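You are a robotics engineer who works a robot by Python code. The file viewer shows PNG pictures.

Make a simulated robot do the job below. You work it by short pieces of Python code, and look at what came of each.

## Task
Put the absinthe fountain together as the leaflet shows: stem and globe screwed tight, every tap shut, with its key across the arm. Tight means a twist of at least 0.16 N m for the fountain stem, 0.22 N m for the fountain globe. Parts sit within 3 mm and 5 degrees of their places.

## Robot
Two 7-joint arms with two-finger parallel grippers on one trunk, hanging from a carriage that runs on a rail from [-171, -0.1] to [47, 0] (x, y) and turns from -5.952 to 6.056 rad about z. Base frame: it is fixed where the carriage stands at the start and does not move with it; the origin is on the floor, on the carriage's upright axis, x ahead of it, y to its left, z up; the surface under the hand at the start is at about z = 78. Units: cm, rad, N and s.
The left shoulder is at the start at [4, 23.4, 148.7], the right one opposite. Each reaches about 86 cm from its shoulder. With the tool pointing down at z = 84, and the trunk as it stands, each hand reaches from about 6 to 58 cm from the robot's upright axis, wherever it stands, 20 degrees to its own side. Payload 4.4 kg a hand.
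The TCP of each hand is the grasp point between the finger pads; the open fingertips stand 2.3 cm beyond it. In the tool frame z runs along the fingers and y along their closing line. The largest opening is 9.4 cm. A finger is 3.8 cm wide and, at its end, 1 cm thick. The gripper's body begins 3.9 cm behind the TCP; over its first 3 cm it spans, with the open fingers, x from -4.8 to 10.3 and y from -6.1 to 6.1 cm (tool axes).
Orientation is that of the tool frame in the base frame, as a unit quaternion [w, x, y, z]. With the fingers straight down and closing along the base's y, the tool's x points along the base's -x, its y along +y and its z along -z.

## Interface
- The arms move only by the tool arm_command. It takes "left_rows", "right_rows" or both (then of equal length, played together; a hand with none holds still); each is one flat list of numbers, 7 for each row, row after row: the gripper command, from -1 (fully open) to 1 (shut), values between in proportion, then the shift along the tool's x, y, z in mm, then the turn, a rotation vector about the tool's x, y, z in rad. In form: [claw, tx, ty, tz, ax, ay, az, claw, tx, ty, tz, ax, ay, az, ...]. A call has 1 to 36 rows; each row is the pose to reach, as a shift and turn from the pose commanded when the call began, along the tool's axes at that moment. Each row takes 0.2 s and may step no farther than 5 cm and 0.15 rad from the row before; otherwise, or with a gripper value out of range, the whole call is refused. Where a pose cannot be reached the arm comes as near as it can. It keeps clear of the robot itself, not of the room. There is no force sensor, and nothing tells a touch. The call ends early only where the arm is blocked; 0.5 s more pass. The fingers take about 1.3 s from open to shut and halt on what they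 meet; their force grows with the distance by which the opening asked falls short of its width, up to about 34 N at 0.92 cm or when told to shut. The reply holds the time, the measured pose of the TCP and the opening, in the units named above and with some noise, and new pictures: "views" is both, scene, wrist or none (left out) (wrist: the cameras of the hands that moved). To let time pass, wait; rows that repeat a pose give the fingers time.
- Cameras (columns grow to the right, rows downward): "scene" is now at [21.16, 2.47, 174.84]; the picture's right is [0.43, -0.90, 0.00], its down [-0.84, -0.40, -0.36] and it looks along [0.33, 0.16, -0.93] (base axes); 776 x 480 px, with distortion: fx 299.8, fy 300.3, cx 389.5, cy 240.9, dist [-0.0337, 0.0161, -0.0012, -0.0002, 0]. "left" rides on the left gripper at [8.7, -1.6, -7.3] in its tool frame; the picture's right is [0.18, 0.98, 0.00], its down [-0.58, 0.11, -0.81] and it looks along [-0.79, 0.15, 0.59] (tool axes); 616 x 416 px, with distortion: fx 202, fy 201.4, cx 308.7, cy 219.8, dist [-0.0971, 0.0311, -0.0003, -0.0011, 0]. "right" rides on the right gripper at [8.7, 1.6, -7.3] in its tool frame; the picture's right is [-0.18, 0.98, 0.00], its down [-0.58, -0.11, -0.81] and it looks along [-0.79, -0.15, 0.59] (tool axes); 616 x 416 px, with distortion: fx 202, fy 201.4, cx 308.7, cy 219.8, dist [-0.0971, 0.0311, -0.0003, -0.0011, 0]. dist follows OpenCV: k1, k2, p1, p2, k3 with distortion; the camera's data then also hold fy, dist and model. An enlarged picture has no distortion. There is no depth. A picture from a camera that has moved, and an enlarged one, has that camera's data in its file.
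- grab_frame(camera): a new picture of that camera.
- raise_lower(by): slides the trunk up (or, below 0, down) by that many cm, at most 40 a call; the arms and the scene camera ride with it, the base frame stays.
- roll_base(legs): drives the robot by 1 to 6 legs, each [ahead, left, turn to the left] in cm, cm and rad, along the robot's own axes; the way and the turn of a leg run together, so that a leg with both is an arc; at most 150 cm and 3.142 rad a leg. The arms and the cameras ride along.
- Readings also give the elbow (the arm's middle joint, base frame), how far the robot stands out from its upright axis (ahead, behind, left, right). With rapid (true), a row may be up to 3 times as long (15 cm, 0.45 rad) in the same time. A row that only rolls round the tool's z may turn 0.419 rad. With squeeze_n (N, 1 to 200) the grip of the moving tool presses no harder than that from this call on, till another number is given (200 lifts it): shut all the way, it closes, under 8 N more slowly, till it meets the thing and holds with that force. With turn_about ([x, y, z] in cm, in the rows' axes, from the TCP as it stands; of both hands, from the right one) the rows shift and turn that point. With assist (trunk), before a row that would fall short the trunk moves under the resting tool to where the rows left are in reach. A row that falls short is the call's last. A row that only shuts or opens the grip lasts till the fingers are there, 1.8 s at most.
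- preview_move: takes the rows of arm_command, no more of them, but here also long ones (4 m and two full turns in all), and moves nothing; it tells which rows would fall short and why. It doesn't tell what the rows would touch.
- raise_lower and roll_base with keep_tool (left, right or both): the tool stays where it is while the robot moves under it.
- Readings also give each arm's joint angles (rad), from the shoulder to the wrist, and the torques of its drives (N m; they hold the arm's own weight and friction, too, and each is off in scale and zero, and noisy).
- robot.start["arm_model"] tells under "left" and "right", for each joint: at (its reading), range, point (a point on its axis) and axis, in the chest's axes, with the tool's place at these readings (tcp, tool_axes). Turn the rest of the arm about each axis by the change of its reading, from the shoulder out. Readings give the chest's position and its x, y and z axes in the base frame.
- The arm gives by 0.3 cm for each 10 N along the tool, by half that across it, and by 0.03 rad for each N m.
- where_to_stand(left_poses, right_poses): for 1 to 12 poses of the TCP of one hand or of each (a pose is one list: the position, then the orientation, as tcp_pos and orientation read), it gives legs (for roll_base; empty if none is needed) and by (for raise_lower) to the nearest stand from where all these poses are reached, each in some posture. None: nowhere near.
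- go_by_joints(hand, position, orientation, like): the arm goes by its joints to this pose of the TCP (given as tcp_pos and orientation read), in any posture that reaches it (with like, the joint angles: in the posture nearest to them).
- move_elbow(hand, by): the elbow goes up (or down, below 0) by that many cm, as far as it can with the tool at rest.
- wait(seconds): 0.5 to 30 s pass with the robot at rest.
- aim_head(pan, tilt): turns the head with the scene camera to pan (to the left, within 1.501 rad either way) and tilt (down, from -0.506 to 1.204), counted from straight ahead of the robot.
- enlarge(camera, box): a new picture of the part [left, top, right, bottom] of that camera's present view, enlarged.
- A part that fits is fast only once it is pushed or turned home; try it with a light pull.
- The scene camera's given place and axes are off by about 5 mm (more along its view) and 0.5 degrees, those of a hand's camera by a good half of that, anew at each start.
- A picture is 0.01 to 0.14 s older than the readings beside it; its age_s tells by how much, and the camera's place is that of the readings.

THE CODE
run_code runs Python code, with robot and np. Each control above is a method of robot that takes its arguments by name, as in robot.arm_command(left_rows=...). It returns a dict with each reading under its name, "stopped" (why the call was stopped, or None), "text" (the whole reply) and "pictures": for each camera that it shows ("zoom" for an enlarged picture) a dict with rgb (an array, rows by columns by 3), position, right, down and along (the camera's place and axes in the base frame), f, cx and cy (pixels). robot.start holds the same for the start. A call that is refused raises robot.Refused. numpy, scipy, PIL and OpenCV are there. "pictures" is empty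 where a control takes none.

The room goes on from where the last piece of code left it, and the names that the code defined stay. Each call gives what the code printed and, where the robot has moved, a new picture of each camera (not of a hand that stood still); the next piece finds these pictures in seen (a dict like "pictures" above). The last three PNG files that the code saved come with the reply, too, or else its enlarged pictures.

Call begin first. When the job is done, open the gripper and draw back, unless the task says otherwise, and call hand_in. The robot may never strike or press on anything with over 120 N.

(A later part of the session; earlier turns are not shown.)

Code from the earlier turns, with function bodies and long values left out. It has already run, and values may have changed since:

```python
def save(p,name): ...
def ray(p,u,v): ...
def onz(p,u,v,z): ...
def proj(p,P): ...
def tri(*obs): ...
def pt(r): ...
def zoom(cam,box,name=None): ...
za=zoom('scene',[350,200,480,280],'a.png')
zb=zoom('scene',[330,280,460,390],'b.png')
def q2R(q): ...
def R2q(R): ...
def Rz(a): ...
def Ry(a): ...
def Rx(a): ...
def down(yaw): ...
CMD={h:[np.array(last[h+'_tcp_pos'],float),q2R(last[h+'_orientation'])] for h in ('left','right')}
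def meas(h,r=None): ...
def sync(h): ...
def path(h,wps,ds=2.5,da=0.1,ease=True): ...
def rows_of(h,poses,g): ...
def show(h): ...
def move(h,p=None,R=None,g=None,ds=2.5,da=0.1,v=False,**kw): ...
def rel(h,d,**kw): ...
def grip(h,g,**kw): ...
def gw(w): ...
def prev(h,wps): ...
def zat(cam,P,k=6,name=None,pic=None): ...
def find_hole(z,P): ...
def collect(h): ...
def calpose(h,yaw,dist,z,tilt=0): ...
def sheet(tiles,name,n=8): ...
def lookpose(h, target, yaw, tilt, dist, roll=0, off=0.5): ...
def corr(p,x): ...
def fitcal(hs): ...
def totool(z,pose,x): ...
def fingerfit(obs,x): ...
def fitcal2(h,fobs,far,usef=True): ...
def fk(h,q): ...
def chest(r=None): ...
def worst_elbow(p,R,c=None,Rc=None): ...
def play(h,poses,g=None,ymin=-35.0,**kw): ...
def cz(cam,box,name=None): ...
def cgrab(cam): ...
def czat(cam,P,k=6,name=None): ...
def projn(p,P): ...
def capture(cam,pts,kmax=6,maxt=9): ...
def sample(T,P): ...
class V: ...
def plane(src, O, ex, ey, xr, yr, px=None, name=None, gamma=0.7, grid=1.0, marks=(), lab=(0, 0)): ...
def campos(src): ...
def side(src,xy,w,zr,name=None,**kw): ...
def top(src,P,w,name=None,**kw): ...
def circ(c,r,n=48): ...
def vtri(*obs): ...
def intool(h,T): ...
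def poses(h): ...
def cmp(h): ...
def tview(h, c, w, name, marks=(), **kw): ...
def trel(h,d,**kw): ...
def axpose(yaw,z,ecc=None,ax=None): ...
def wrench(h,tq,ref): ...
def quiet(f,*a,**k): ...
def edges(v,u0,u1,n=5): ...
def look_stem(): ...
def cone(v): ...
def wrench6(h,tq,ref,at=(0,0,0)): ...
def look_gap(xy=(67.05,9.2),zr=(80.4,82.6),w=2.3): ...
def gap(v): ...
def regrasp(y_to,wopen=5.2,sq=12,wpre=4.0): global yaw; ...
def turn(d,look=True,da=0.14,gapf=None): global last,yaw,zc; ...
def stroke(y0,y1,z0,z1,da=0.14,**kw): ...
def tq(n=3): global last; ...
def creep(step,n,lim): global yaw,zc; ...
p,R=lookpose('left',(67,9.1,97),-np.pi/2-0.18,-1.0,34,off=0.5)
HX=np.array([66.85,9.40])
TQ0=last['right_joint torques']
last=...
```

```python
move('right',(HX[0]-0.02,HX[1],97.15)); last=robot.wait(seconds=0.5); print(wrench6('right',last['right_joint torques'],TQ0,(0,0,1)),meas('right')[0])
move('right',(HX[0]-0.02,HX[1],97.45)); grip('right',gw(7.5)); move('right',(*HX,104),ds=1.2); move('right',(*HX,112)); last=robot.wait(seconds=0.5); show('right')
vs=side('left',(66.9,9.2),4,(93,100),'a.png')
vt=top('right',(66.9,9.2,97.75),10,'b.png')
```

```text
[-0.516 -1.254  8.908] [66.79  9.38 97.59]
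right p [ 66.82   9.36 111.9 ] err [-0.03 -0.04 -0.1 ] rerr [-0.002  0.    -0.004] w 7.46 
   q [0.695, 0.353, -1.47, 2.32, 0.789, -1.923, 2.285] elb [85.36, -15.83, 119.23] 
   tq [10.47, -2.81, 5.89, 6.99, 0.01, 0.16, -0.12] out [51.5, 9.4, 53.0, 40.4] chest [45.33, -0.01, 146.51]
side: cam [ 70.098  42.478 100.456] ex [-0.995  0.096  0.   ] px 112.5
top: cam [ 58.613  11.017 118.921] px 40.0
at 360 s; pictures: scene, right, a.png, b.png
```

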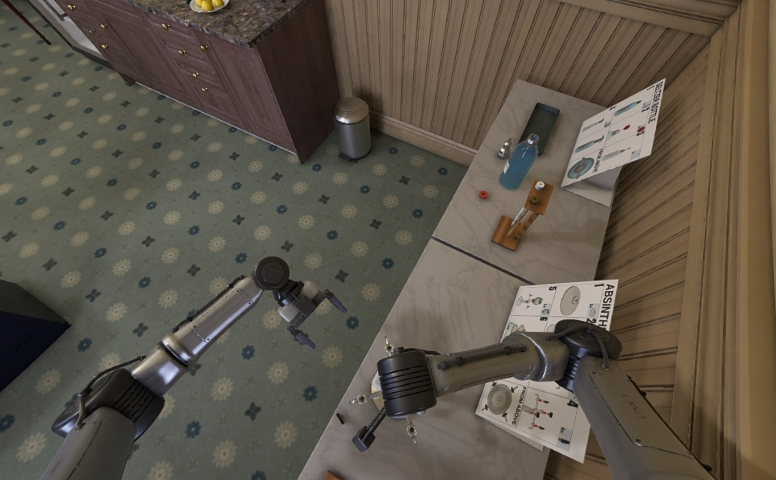

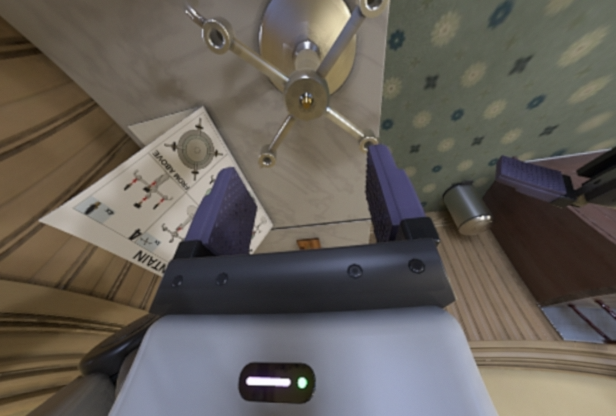

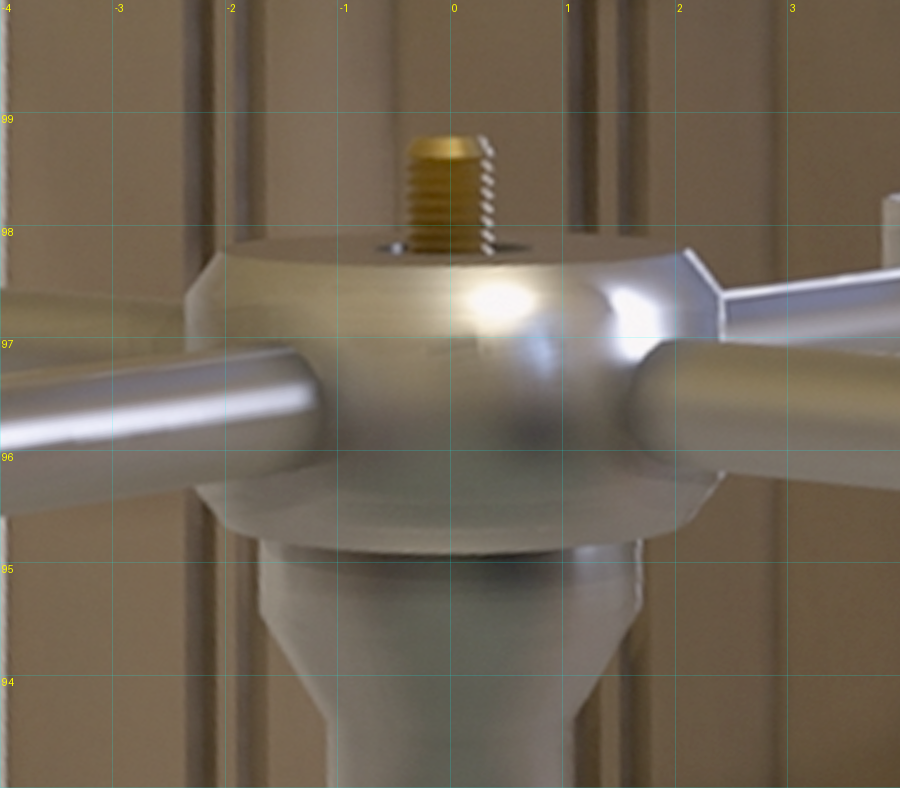

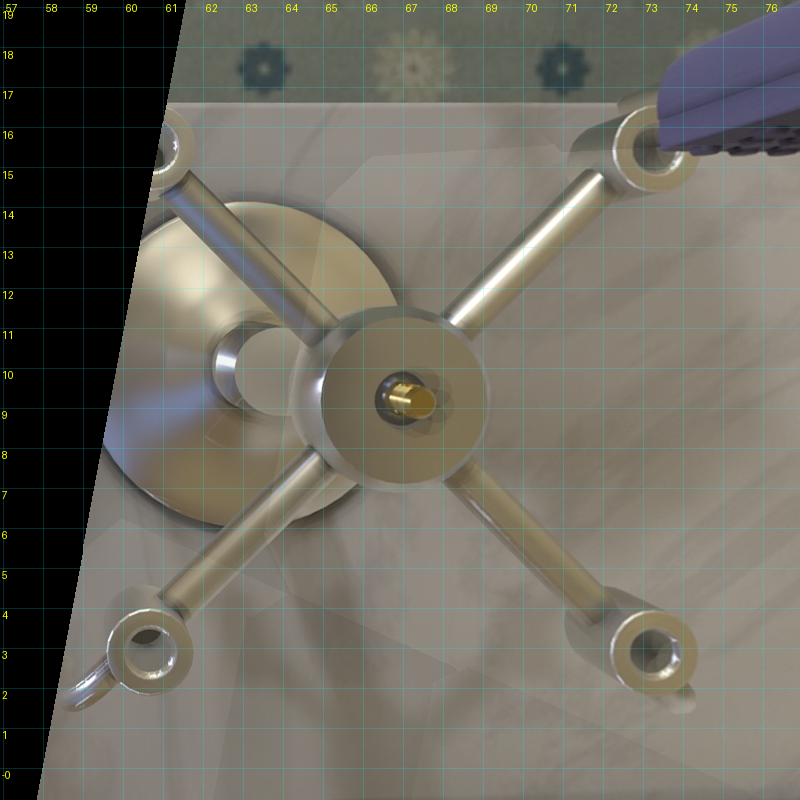

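```python
move('right',(66.86,9.38,102),ds=2); move('right',(66.86,9.38,97.6),ds=1)
grip('right',gw(6.2)); grip('right',1,squeeze_n=15); last=robot.wait(seconds=0.5); print(last['right_gripper_width'],tq(3)[0])
for a in (0.1,0.25,0.45):
    move('right',None,down(-a),da=0.06); print(tq(2)[0],last['right_joint angles'][6])
grip('right',gw(7.5)); rel('right',(0,0,6),ds=1.2); move('right',(64,7,114),down(0.3)); last=robot.wait(seconds=0.5); show('right')
vt=top('right',(66.9,9.2,97.78),11,'b.png')
```

```text
5.28 [10.487 -2.217  5.633  7.897  0.067  0.183 -0.133]
[10.78  -2.04   5.745  8.05   0.07   0.12  -0.095] 2.285
[10.085 -2.1    5.72   8.135  0.045  0.17  -0.09 ] 2.398
[ 9.74  -2.335  5.25   7.985  0.05   0.135 -0.1  ] 2.562
right p [ 64.19   6.73 114.11] err [ 0.19 -0.27  0.11] rerr [-0.002 -0.    -0.001] w 7.53 
   q [1.009, 0.312, -1.782, 2.436, 0.935, -1.742, 2.334] elb [91.25, -11.25, 126.26] 
   tq [12.09, -1.99, 6.74, 6.31, 0.0, 0.13, -0.17] out [51.5, 9.4, 52.9, 39.7] chest [45.48, 0.06, 146.55]
top: cam [ 55.68    5.917 121.083] px 36.36
at 380 s; pictures: scene, right, b.png
```

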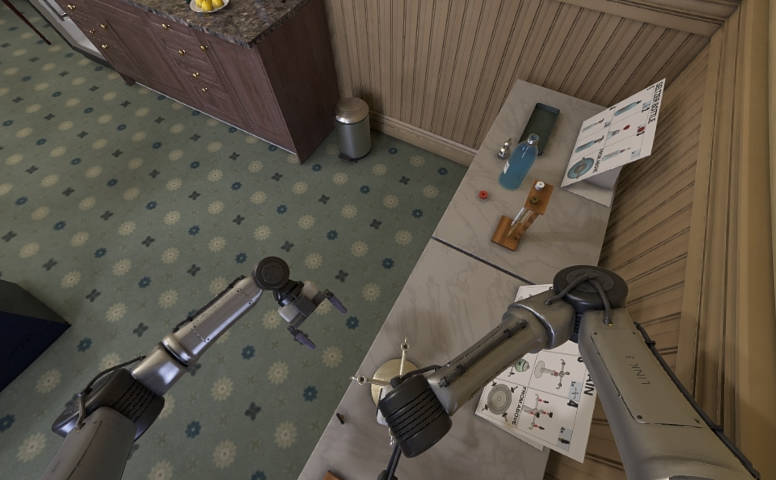

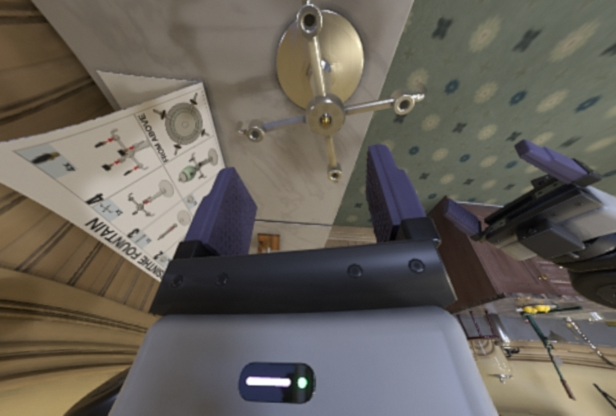

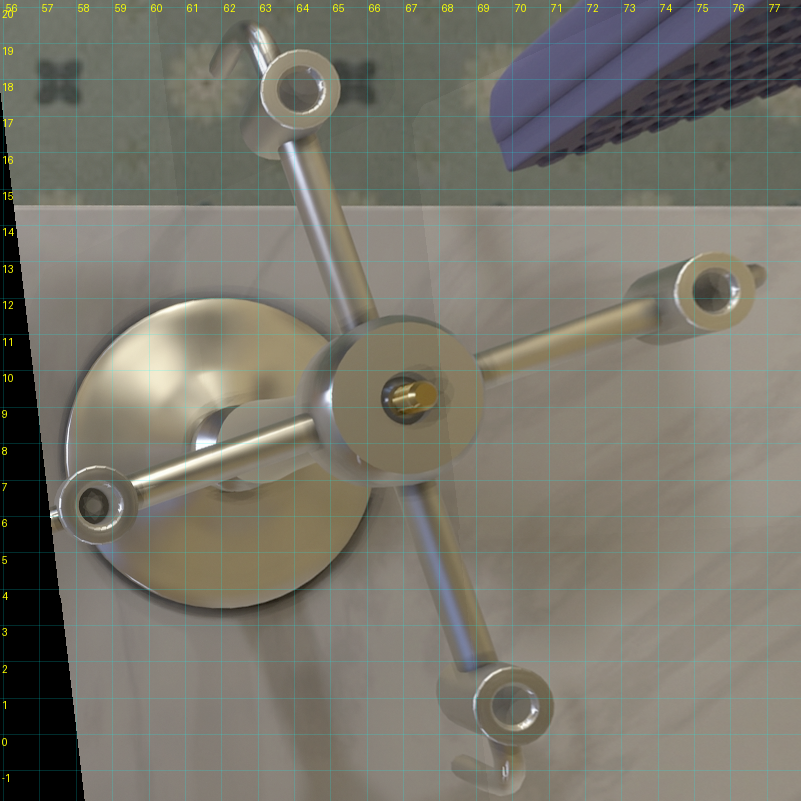

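```python
last=robot.roll_base(legs=[[0,0,-0.25]],keep_tool='both'); print(last['stopped'],last['robot x, y, heading']); show('right')
hd=last['robot x, y, heading'][2]
last=robot.roll_base(legs=[[-20*np.cos(hd),20*np.sin(hd),0]],keep_tool='both'); print(last['stopped'],last['robot x, y, heading']); sync('left'); sync('right'); show('right'); show('left')
print([onz(za,u,v,82.0) for u,v in [(190,231),(224,270)]])
```

```text
None [45.75, -0.32, 0.254]
right p [ 64.18   6.75 114.15] err [ 0.18 -0.25  0.15] rerr [0.    0.    0.003] w 7.53 
   q [1.044, 0.162, -1.785, 2.323, 0.99, -1.717, 2.126] elb [86.76, -16.23, 127.46] 
   tq [13.37, -3.08, 7.24, 6.96, -0.02, 0.08, -0.08] out [44.5, 9.4, 60.7, 34.2] chest [45.48, 0.06, 146.53]
None [25.68, 0.42, 0.252]
right p [ 64.19   6.55 114.12] err [0. 0. 0.] rerr [0. 0. 0.] w 7.53 
   q [1.211, 0.415, -1.656, 1.984, 1.176, -1.496, 1.552] elb [70.29, -25.22, 133.87] 
   tq [17.64, -1.78, 8.81, 5.2, -0.02, 0.11, -0.06] out [61.9, 9.4, 47.9, 41.9] chest [25.37, -0.05, 146.58]
left p [ 70.19  31.54 103.75] err [0. 0. 0.] rerr [0. 0. 0.] w 9.37 
   q [0.658, 0.513, -0.805, 1.075, 1.799, -1.543, -1.798] elb [40.98, 45.12, 121.19] 
   tq [16.99, 5.57, 6.56, 5.05, 0.82, -0.2, 0.03] out [61.9, 9.4, 47.9, 41.9] chest [25.37, -0.05, 146.58]
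[array([53.428, 20.691, 82.   ]), array([52.147, 17.962, 82.   ])]
at 388 s; pictures: scene
```

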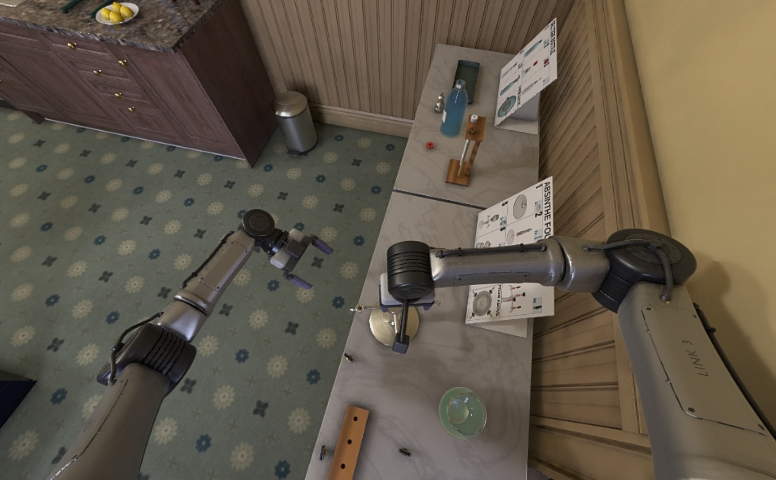

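```python
def handle_pts(c,ang,z,L=3.0,T=0.6):
    d=np.array([np.cos(ang),np.sin(ang),0]); n=np.array([-d[1],d[0],0]); c=np.array([c[0],c[1],z])
    return np.array([c+d*a+n*b for a in np.linspace(-L/2,L/2,16) for b in (-T/2,T/2)]+[c+d*a+n*b for a in (-L/2,L/2) for b in (-.1,.1)])
K=np.array([52.55,19.3]); ka=1.13
move('right',(52,17,110),down(ka),g=gw(3.0),v=True); move('right',(*K,98),v=True); move('right',(*K,89),ds=1.5); last=robot.wait(seconds=0.5); show('right')
vt=top('right',(*K,82.05),2.5,'a.png',grid=0.5,marks=[handle_pts(K,ka,82.05),circ((*K,80.05),0.8,24)])
```

```text
right p [ 51.91  17.   109.91] err [-0.09  0.   -0.09] rerr [ 0.002 -0.003  0.003] w 3.12 
   q [1.178, 0.023, -1.827, 1.866, 1.112, -1.449, 1.04] elb [67.85, -11.24, 131.37] 
   tq [15.63, -4.86, 8.79, 5.13, -0.03, 0.16, -0.14] out [61.9, 9.4, 48.0, 29.8] chest [25.35, -0.05, 146.54]
right p [52.48 19.24 97.99] err [-0.07 -0.06 -0.01] rerr [0.    0.    0.002] w 3.02 
   q [1.007, -0.056, -1.943, 1.529, 0.991, -1.264, 0.902] elb [63.77, -9.22, 125.76] 
   tq [16.06, -5.87, 7.78, 5.91, 0.03, 0.17, -0.09] out [61.9, 9.4, 47.9, 29.6] chest [25.35, -0.06, 146.59]
right p [52.32 19.3  88.93] err [-0.23  0.   -0.07] rerr [ 0.001 -0.002 -0.001] w 3.02 
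   q [0.859, -0.112, -2.004, 1.234, 0.934, -1.101, 0.782] elb [59.49, -8.42, 121.28] 
   tq [14.5, -7.18, 6.95, 5.36, 0.09, 0.14, -0.1] out [61.9, 9.4, 47.9, 29.8] chest [25.45, -0.01, 146.68]
top: cam [47.315 12.273 95.903] px 160.0
at 395 s; pictures: scene, right, a.png
```

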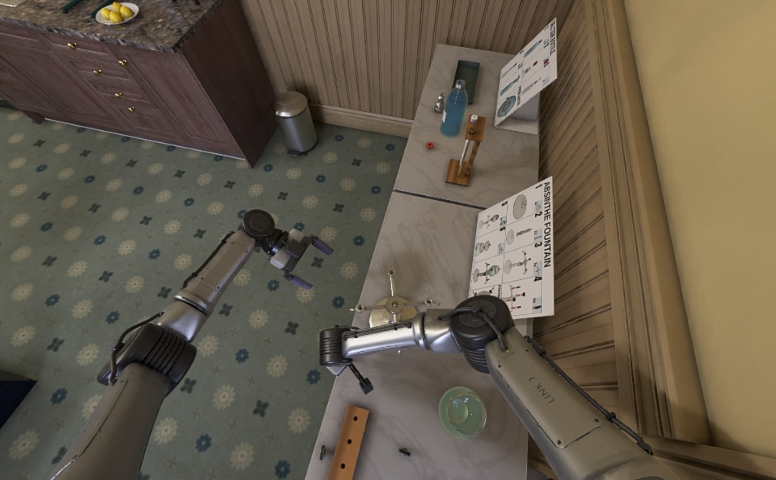

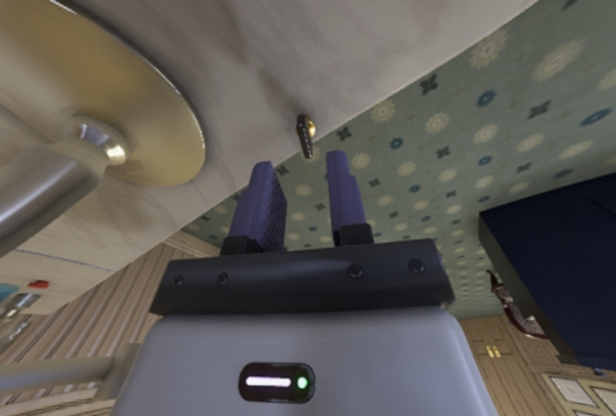

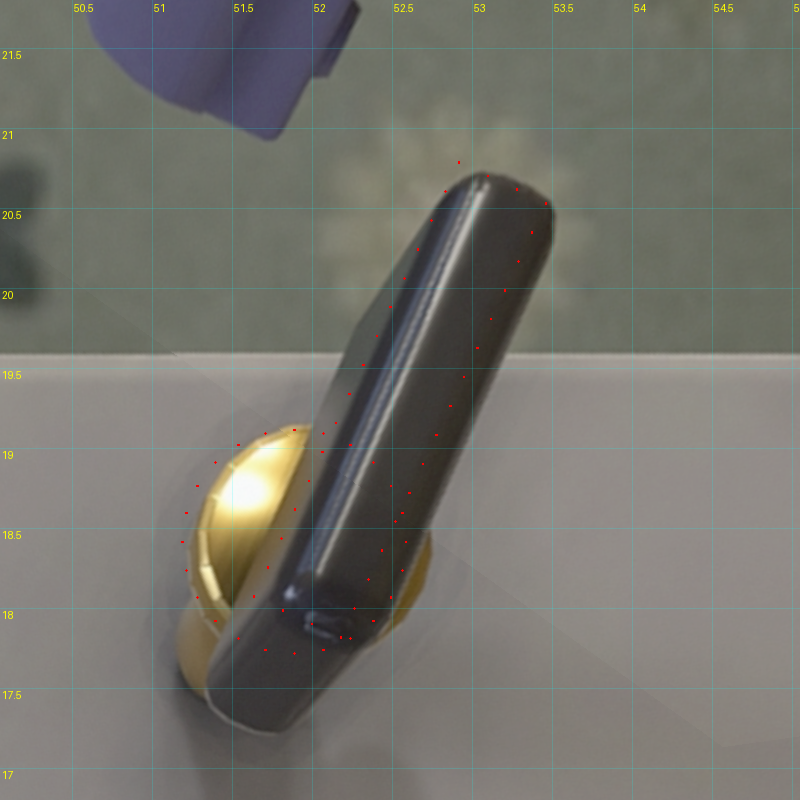

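```python
K=np.array([52.72,19.28]); ka=1.15
def keyview(name,ztop=0.7):
    return tview('right',(0,0,ztop),2.5,name,marks=[handle_pts((0,0),0,ztop),circ((0,0,ztop+2.0),0.8,24)])
move('right',(*K,85.5),down(ka),ds=1.2); move('right',(*K,82.8),ds=0.8); last=robot.wait(seconds=0.5); show('right'); cmp('right')
v=keyview('a.png')
```

```text
right p [52.71 19.33 82.73] err [-0.01  0.05 -0.07] rerr [0.001 0.003 0.003] w 3.02 
   q [0.747, -0.19, -2.035, 0.939, 0.956, -0.963, 0.623] elb [55.31, -6.44, 118.97] 
   tq [13.27, -9.12, 5.45, 4.63, 0.06, 0.11, -0.05] out [61.9, 9.4, 47.9, 30.1] chest [25.3, -0.03, 146.49]
   cam [52.794 19.213 82.755] [-0.001  0.001  0.004]
   read [52.71 19.33 82.73] [0.001 0.003 0.003]
   fk [52.621 19.29  82.67 ] [-0.     0.002  0.003]
   cmd [52.72 19.28 82.8 ] [0. 0. 0.]
at 398 s; pictures: scene, right, a.png
```

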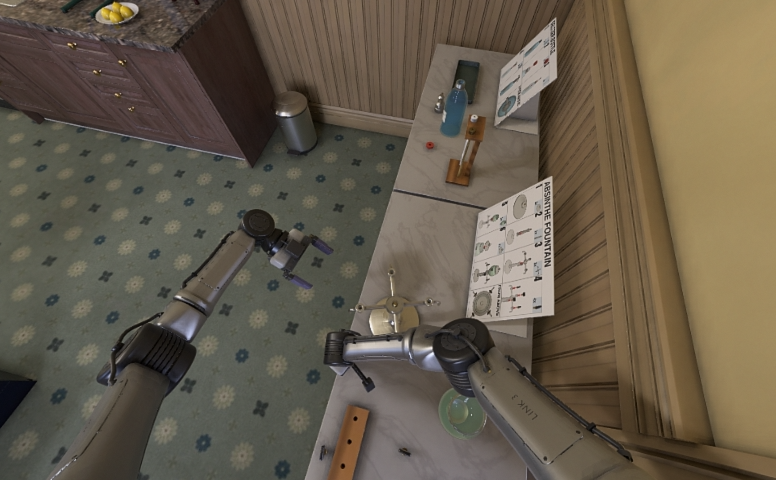

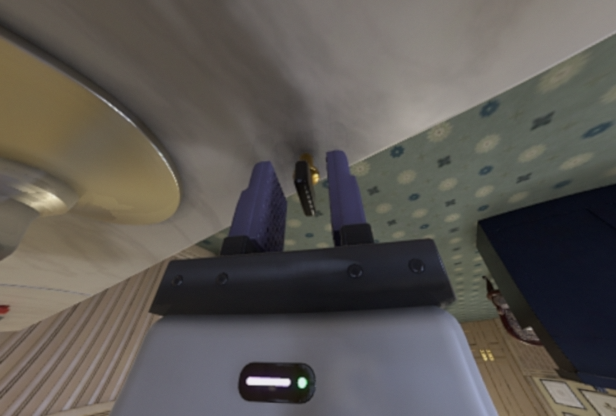

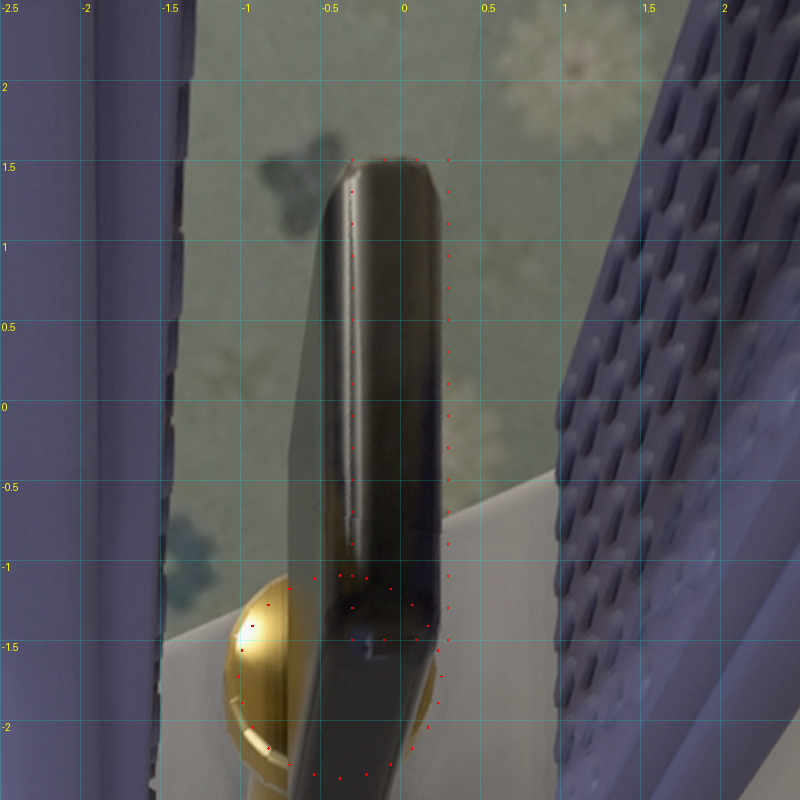

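```python
trel('right',(0,0.06,0)); grip('right',gw(1.4)); grip('right',1,squeeze_n=14); last=robot.wait(seconds=0.5); show('right')
rel('right',(0,0,2),ds=0.8); v=keyview('a.png'); move('right',(*K,107),ds=2); last=robot.wait(seconds=0.5); show('right')
vk=side('left',K,3,(101,108),'b.png')
```

```text
right p [52.56 19.38 82.79] err [-0.105  0.075 -0.01 ] rerr [0.001 0.003 0.003] w 0.71 
   q [0.745, -0.192, -2.035, 0.937, 0.955, -0.963, 0.625] elb [55.17, -6.14, 118.81] 
   tq [13.11, -9.52, 5.61, 5.12, 0.04, 0.1, -0.08] out [61.9, 9.4, 47.9, 30.2] chest [25.3, -0.03, 146.49]
right p [ 52.61  19.24 107.04] err [-0.11 -0.04  0.04] rerr [0.001 0.003 0.003] w 0.71 
   q [1.136, -0.028, -1.845, 1.728, 1.096, -1.405, 0.955] elb [66.61, -9.54, 129.78] 
   tq [16.24, -5.69, 8.34, 5.09, 0.02, 0.14, -0.08] out [61.9, 9.4, 48.0, 29.5] chest [25.3, -0.03, 146.47]
side: cam [ 70.217  42.239 100.536] ex [-0.795  0.606  0.   ] px 114.29
at 406 s; pictures: scene, right, a.png, b.png
```

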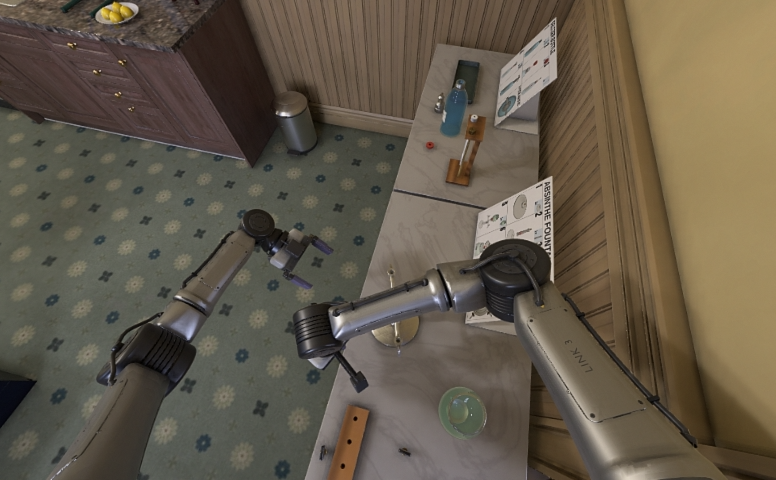

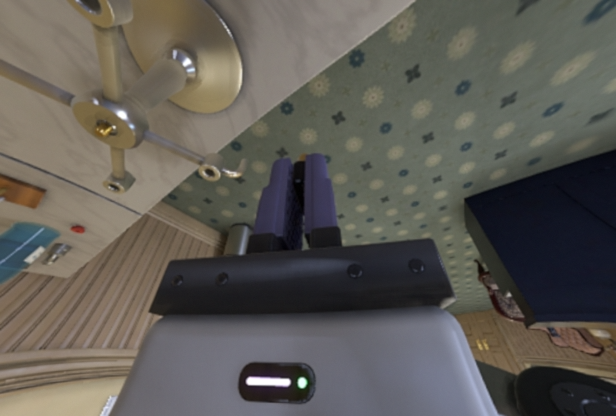

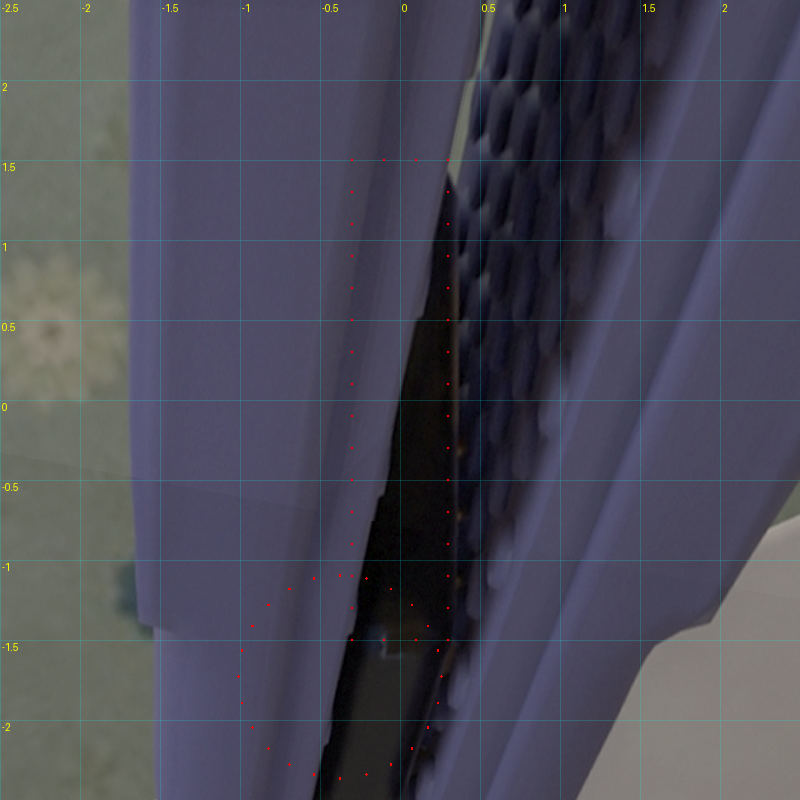

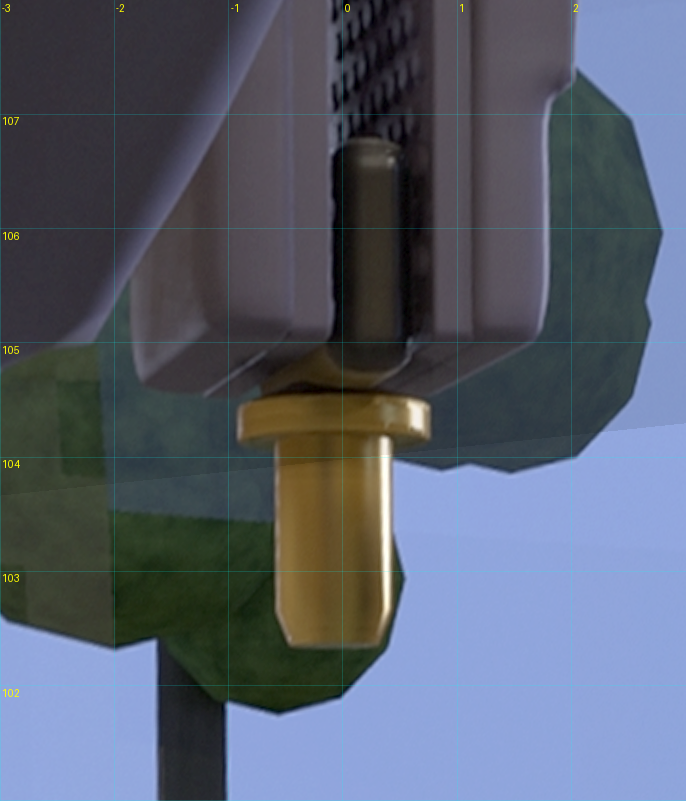

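```python
SOCK={'A':(75.55,12.2,19.2),'B':(64.15,17.75,109.2),'C':(58.6,6.3,199.2),'D':(70.02,0.77,289.2)}
def sockview(name,zt):
    return tview('right',(0,0,zt),2.0,name,marks=[circ((0,0,zt),1.1,32),(0,0,zt)])
S=np.array(SOCK['A'][:2]); sy=np.radians(109.2)
move('left',(70,35,104))
move('right',(*S,107),down(sy),ds=2); move('right',(*S,104),ds=1); last=robot.wait(seconds=0.5); show('right')
v=sockview('a.png',6.22); vk=side('left',S,2.5,(96,102),'b.png',grid=0.5)
```

```text
right p [ 75.49  12.14 103.89] err [-0.06 -0.06 -0.11] rerr [ 0.001  0.002 -0.004] w 0.71 
   q [1.255, 0.187, -1.883, 1.328, 1.339, -1.147, -0.41] elb [70.37, -17.16, 133.87] 
   tq [21.99, -2.1, 8.27, 3.46, 0.06, 0.09, -0.14] out [62.5, 9.4, 48.7, 35.2] chest [25.49, 0.01, 146.72]
side: cam [ 70.038  45.959 100.756] ex [-0.987 -0.161  0.   ] px 133.33
at 412 s; pictures: scene, right, left, a.png, b.png
```

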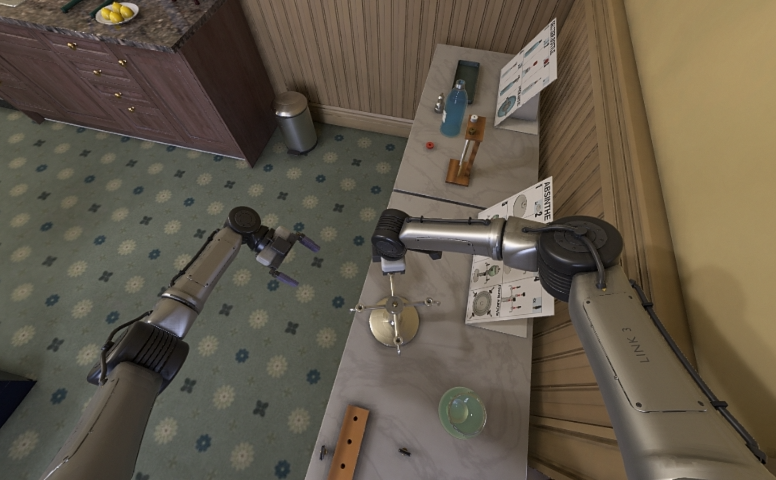

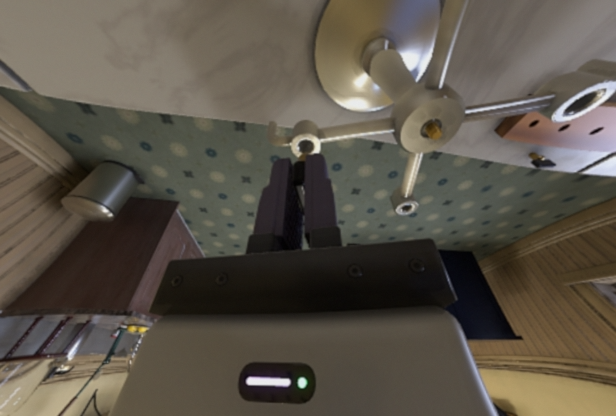

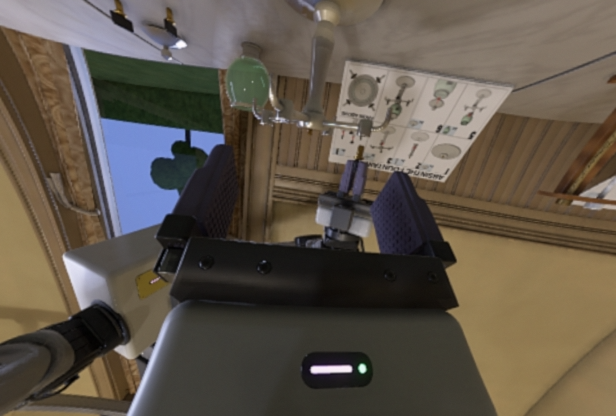

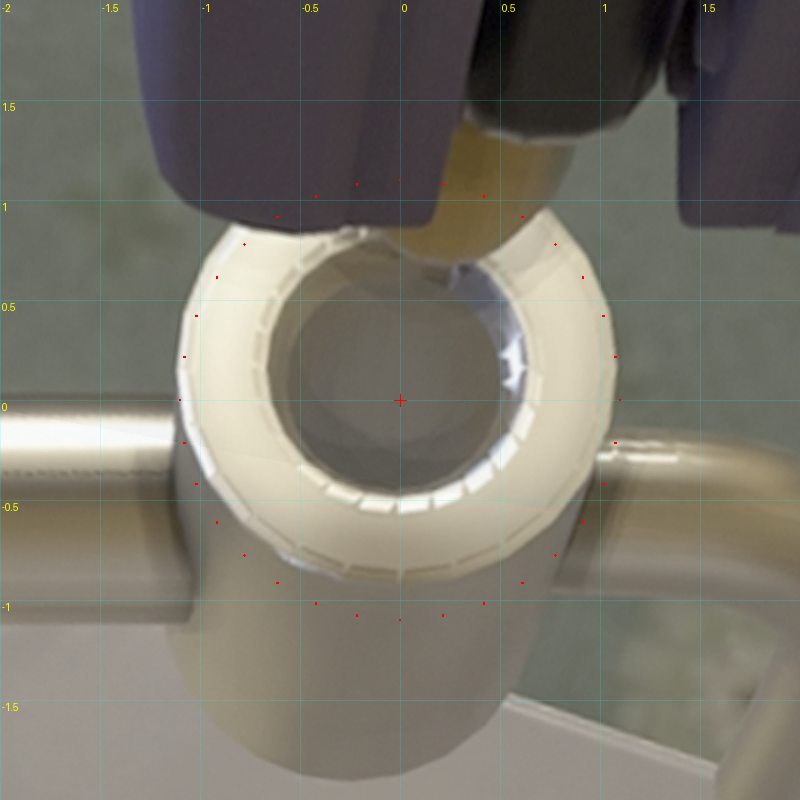

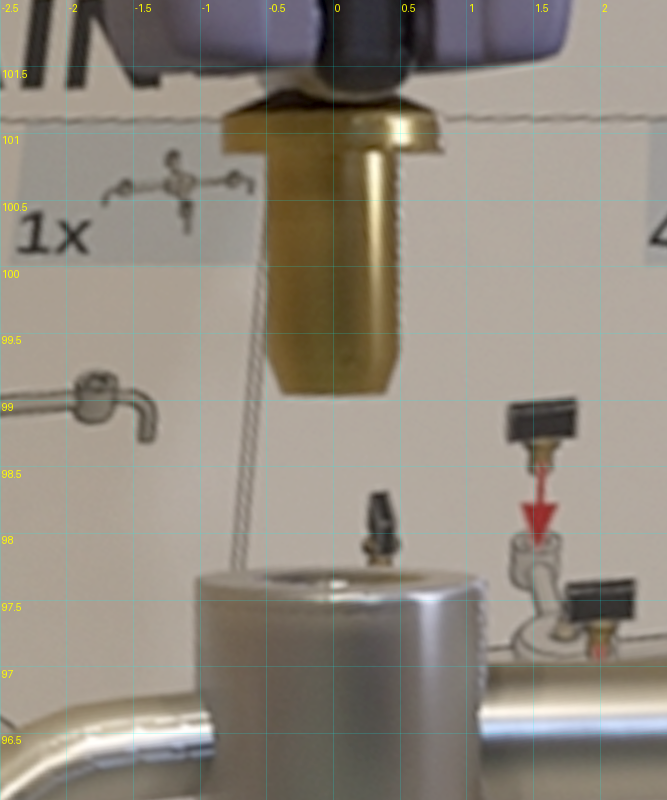

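```python
trel('right',(-0.12,0.04,0)); S=CMD['right'][0][:2].copy()
def insert(S,zs,lim=8):
    global last,TQ0
    move('right',(*S,zs[0]),ds=0.6); last=robot.wait(seconds=0.5); TQ0=tq(2)[0]
    for z in zs[1:]:
        move('right',(*S,z),ds=0.4); last=robot.wait(seconds=0.5)
        F=wrench6('right',last['right_joint torques'],TQ0,(0,0,4)); e=meas('right')[0]-CMD['right'][0]; print(round(z,2),e,last['right_joint torques'],F)
        if F[2]>lim or e[2]>0.4: break
insert(S,[102.9,102.4,102.0,101.5,101.1,100.85,100.65])
vk=side('left',S,2.5,(96,102),'b.png',grid=0.5)
```

```text
102.4 [-0.203  0.02  -0.05 ] [21.86, -2.34, 8.13, 3.12, 0.04, 0.1, -0.11] [-0.005  0.037  0.057]
102.0 [ 0.067  0.16  -0.08 ] [22.46, -2.45, 8.44, 3.51, 0.09, 0.05, -0.12] [ 0.366  0.255 -1.553]
101.5 [0.017 0.01  0.06 ] [21.89, -3.25, 7.66, 3.22, -0.02, 0.09, -0.07] [-0.097 -0.043  0.641]
101.1 [ 0.017 -0.12  -0.11 ] [21.5, -2.45, 8.02, 3.57, 0.0, 0.12, -0.17] [ 0.023 -0.117  0.566]
100.85 [ 0.007 -0.01   0.03 ] [21.95, -2.78, 7.95, 3.51, -0.03, 0.17, -0.14] [-0.177 -0.349  0.398]
100.65 [-0.033 -0.1    0.05 ] [21.02, -2.94, 7.82, 3.04, 0.04, 0.07, -0.21] [0.151 0.029 1.302]
side: cam [ 70.047  45.959 100.756] ex [-0.987 -0.159  0.   ] px 133.33
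at 422 s; pictures: scene, right, b.png
```

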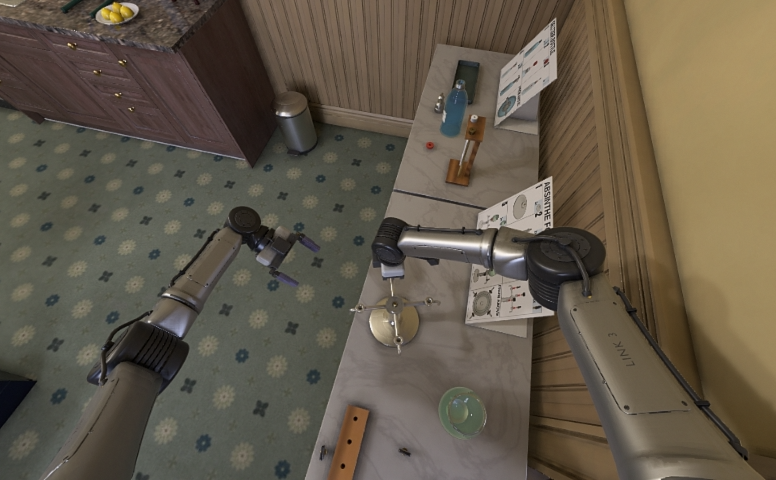

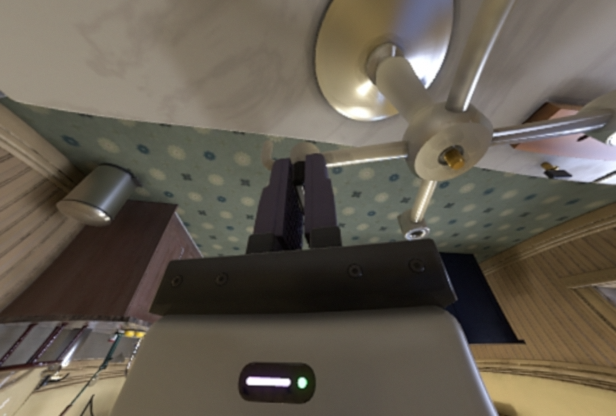

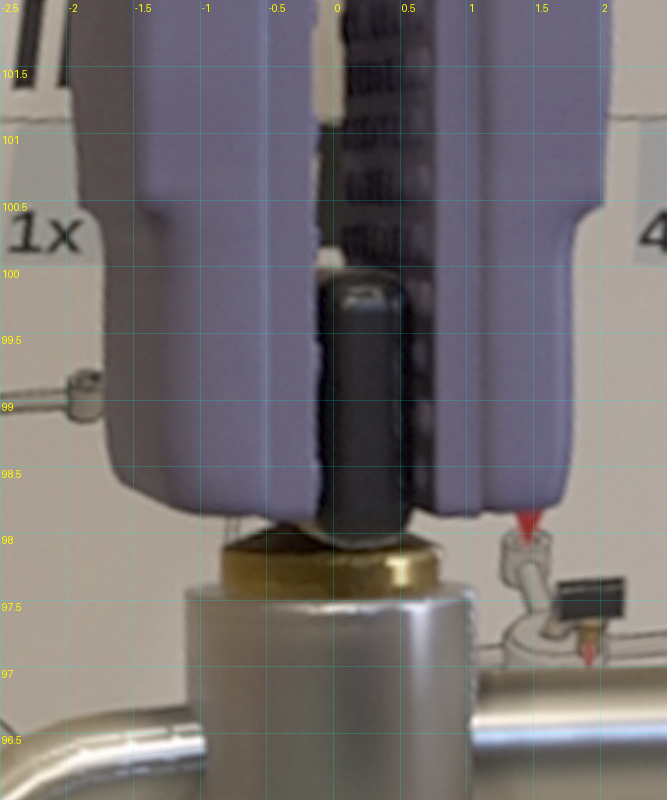

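```python
tiles=[]
for z in (100.5,100.35,100.8,101.1,101.3,100.6):
    move('right',(*S,z),ds=0.4); a,b=tq(2)
    F=wrench6('right',a,TQ0,(0,0,4)); print(z,meas('right')[0],F)
    v=quiet(side,'left',S,1.6,(96.5,99.5),px=90,grid=0.5); tiles.append(np.array(v.img))
sheet(tiles,'a.png',3)
```

```text
100.5 [ 75.38  12.32 100.6 ] [ 0.354 -0.05   1.8  ]
100.35 [ 75.38  12.41 100.47] [1.682 0.319 1.645]
100.8 [ 75.33  12.23 100.59] [ 0.554 -0.043  0.787]
101.1 [ 75.44  12.28 100.9 ] [ 0.056 -0.14   0.56 ]
101.3 [ 75.48  12.18 101.22] [0.237 0.014 0.493]
100.6 [ 75.46  12.32 100.47] [ 0.199 -0.186  1.111]
at 431 s; pictures: scene, a.png
```

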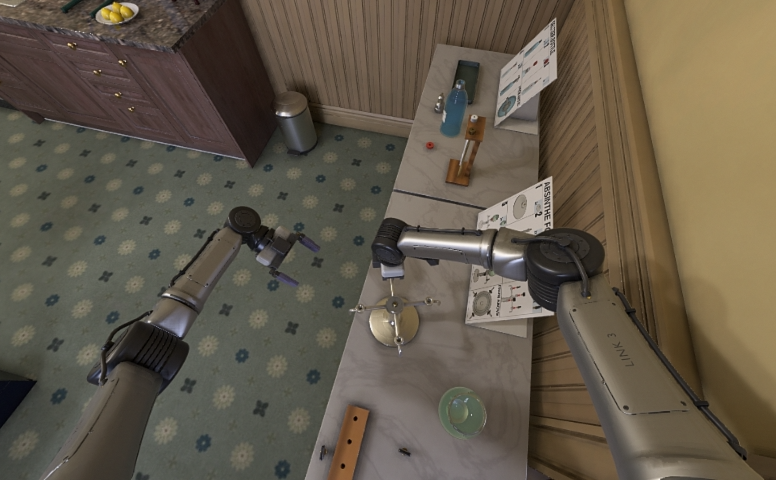

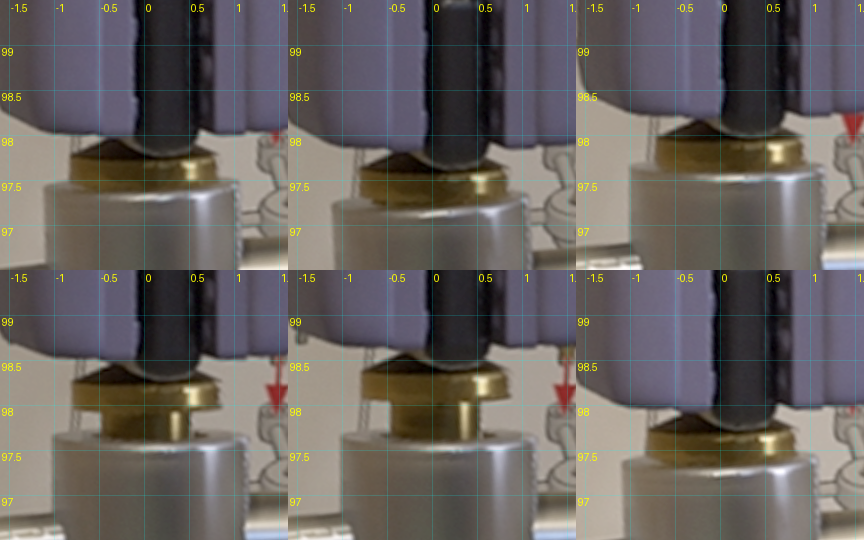

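```python
move('right',(*S,100.78)); last=robot.wait(seconds=0.5)
grip('right',gw(1.3)); grip('right',gw(3.0)); rel('right',(0,0,3),ds=0.8); rel('right',(0,0,4)); move('right',(66,8,113),down(0.8)); last=robot.wait(seconds=0.5); show('right')
vt=top('right',(67.05,9.25,97.78),11.5,'b.png'); vk=side('left',S,2.5,(96,102),'a.png',grid=0.5)
```

```text
right p [ 65.95   8.04 113.06] err [-0.05  0.04  0.06] rerr [0.002 0.001 0.004] w 3.03 
   q [1.304, 0.368, -1.773, 1.888, 1.234, -1.372, 1.028] elb [71.3, -23.43, 136.47] 
   tq [19.33, -1.94, 8.8, 3.94, 0.06, 0.15, -0.19] out [62.6, 9.4, 48.7, 40.6] chest [25.46, -0.0, 146.64]
top: cam [ 58.851   3.204 119.904] px 34.78
side: cam [ 70.067  45.949 100.766] ex [-0.987 -0.159  0.   ] px 133.33
at 439 s; pictures: scene, right, b.png, a.png
```

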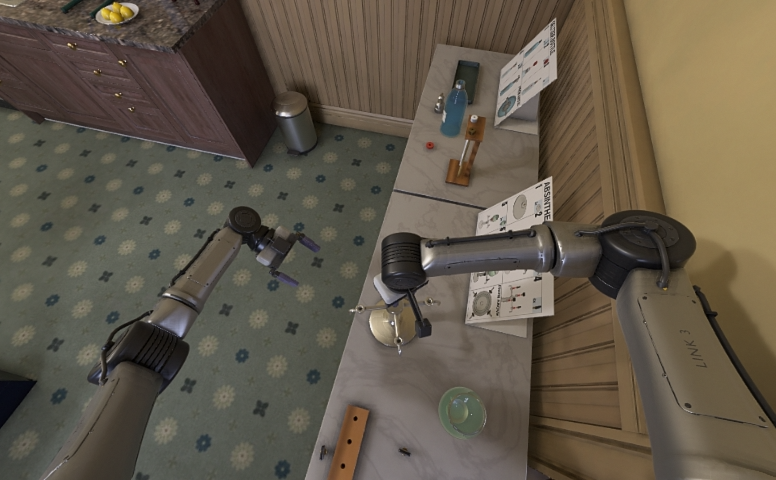

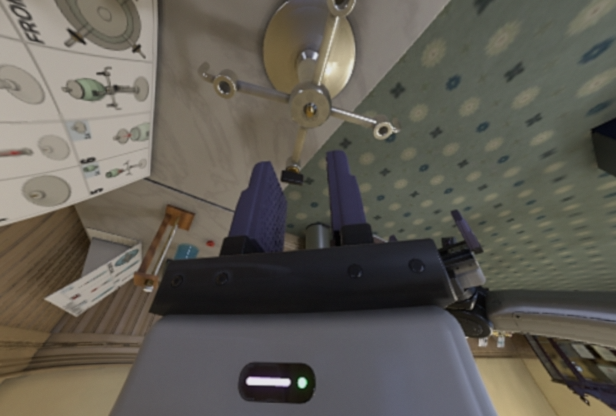

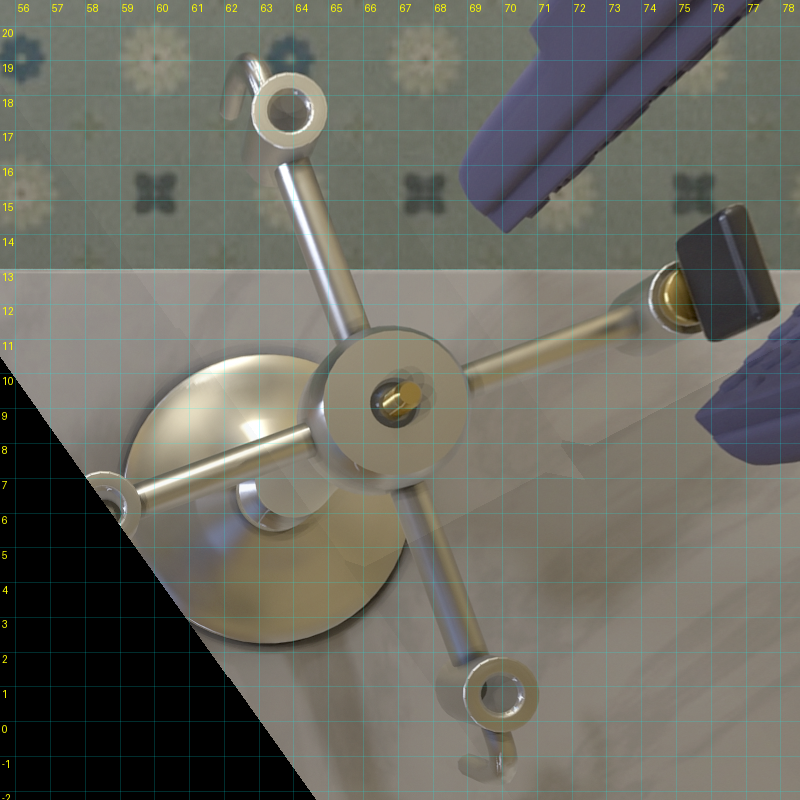

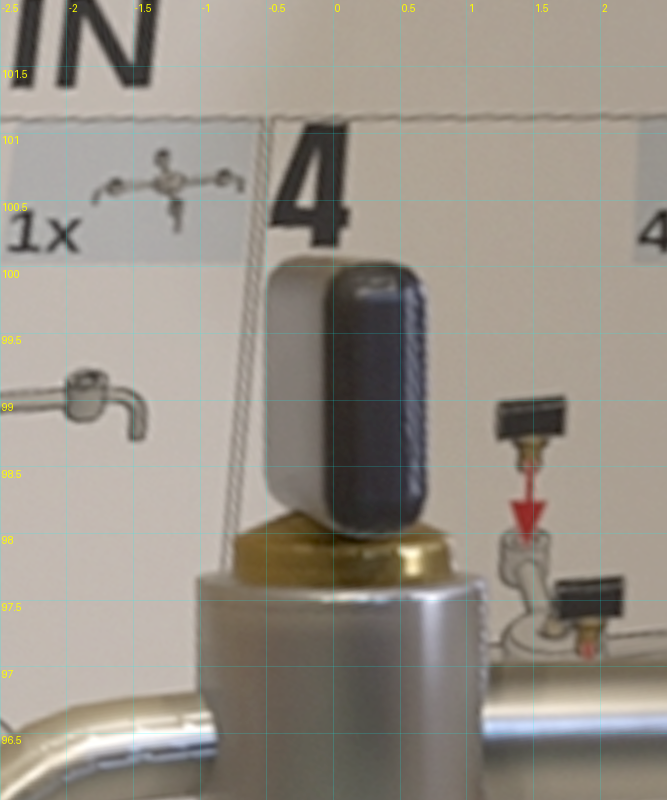

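```python
hd=last['robot x, y, heading'][2]
last=robot.roll_base(legs=[[-14*np.cos(hd),14*np.sin(hd),0]]); print(last['stopped'],last['robot x, y, heading']); sync('left'); sync('right'); show('right'); show('left')
KEYS={}
for n,(a,b) in dict(k2=((209,98),(197,139)),k3=((478,164),(517,186)),k4=((420,328),(467,328))).items():
    A,B=onz(zb,*a,82.05),onz(zb,*b,82.05); c=(A+B)/2; ang=np.arctan2(*(A-B)[[1,0]])%np.pi; KEYS[n]=(c[:2]+np.array([-0.12,-0.05]),ang); print(n,c,np.degrees(ang),np.linalg.norm(A-B))
for n,(c,ang) in KEYS.items():
    y=ang if ang<2.4 else ang-np.pi
    print(n,y,worst_elbow(np.array([*c,104]),down(y)),worst_elbow(np.array([*c,82.8]),down(y))); prev('right',[((*c,106),down(y)),((*c,82.8),down(y))])
```

```text
None [11.66, 0.39, 0.249]
right p [ 52.12   8.08 113.01] err [0. 0. 0.] rerr [0. 0. 0.] w 3.03 
   q [1.304, 0.368, -1.773, 1.888, 1.234, -1.372, 1.026] elb [57.27, -23.14, 136.6] 
   tq [18.9, -1.51, 9.11, 4.02, 0.03, 0.15, -0.07] out [62.6, 9.4, 48.7, 40.5] chest [11.61, 0.1, 146.68]
left p [ 56.11  34.97 104.08] err [0. 0. 0.] rerr [0. 0. 0.] w 9.37 
   q [0.677, 0.536, -0.787, 1.009, 1.81, -1.597, -1.859] elb [27.43, 46.01, 122.26] 
   tq [17.41, 6.21, 6.47, 4.93, 0.85, -0.24, 0.01] out [62.6, 9.4, 48.7, 40.5] chest [11.61, 0.1, 146.68]
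k2 [29.119 18.884 82.05 ] 11.42953489371686 2.9581416396052793
k3 [34.53  -1.484 82.05 ] 86.28357120685804 3.053854968612478
k4 [23.819 -2.184 82.05 ] 115.53749183329674 3.147154092636867
k2 0.19948301586693937 -12.620325065775528 -11.560489048664708
every row is in reach
k3 1.5059324079386502 -33.66574243567357 -31.467696058520062
every row is in reach
k4 2.0165096419870876 -33.66280419561426 -32.72326861836257
every row is in reach
at 441 s; pictures: scene, right, left
```

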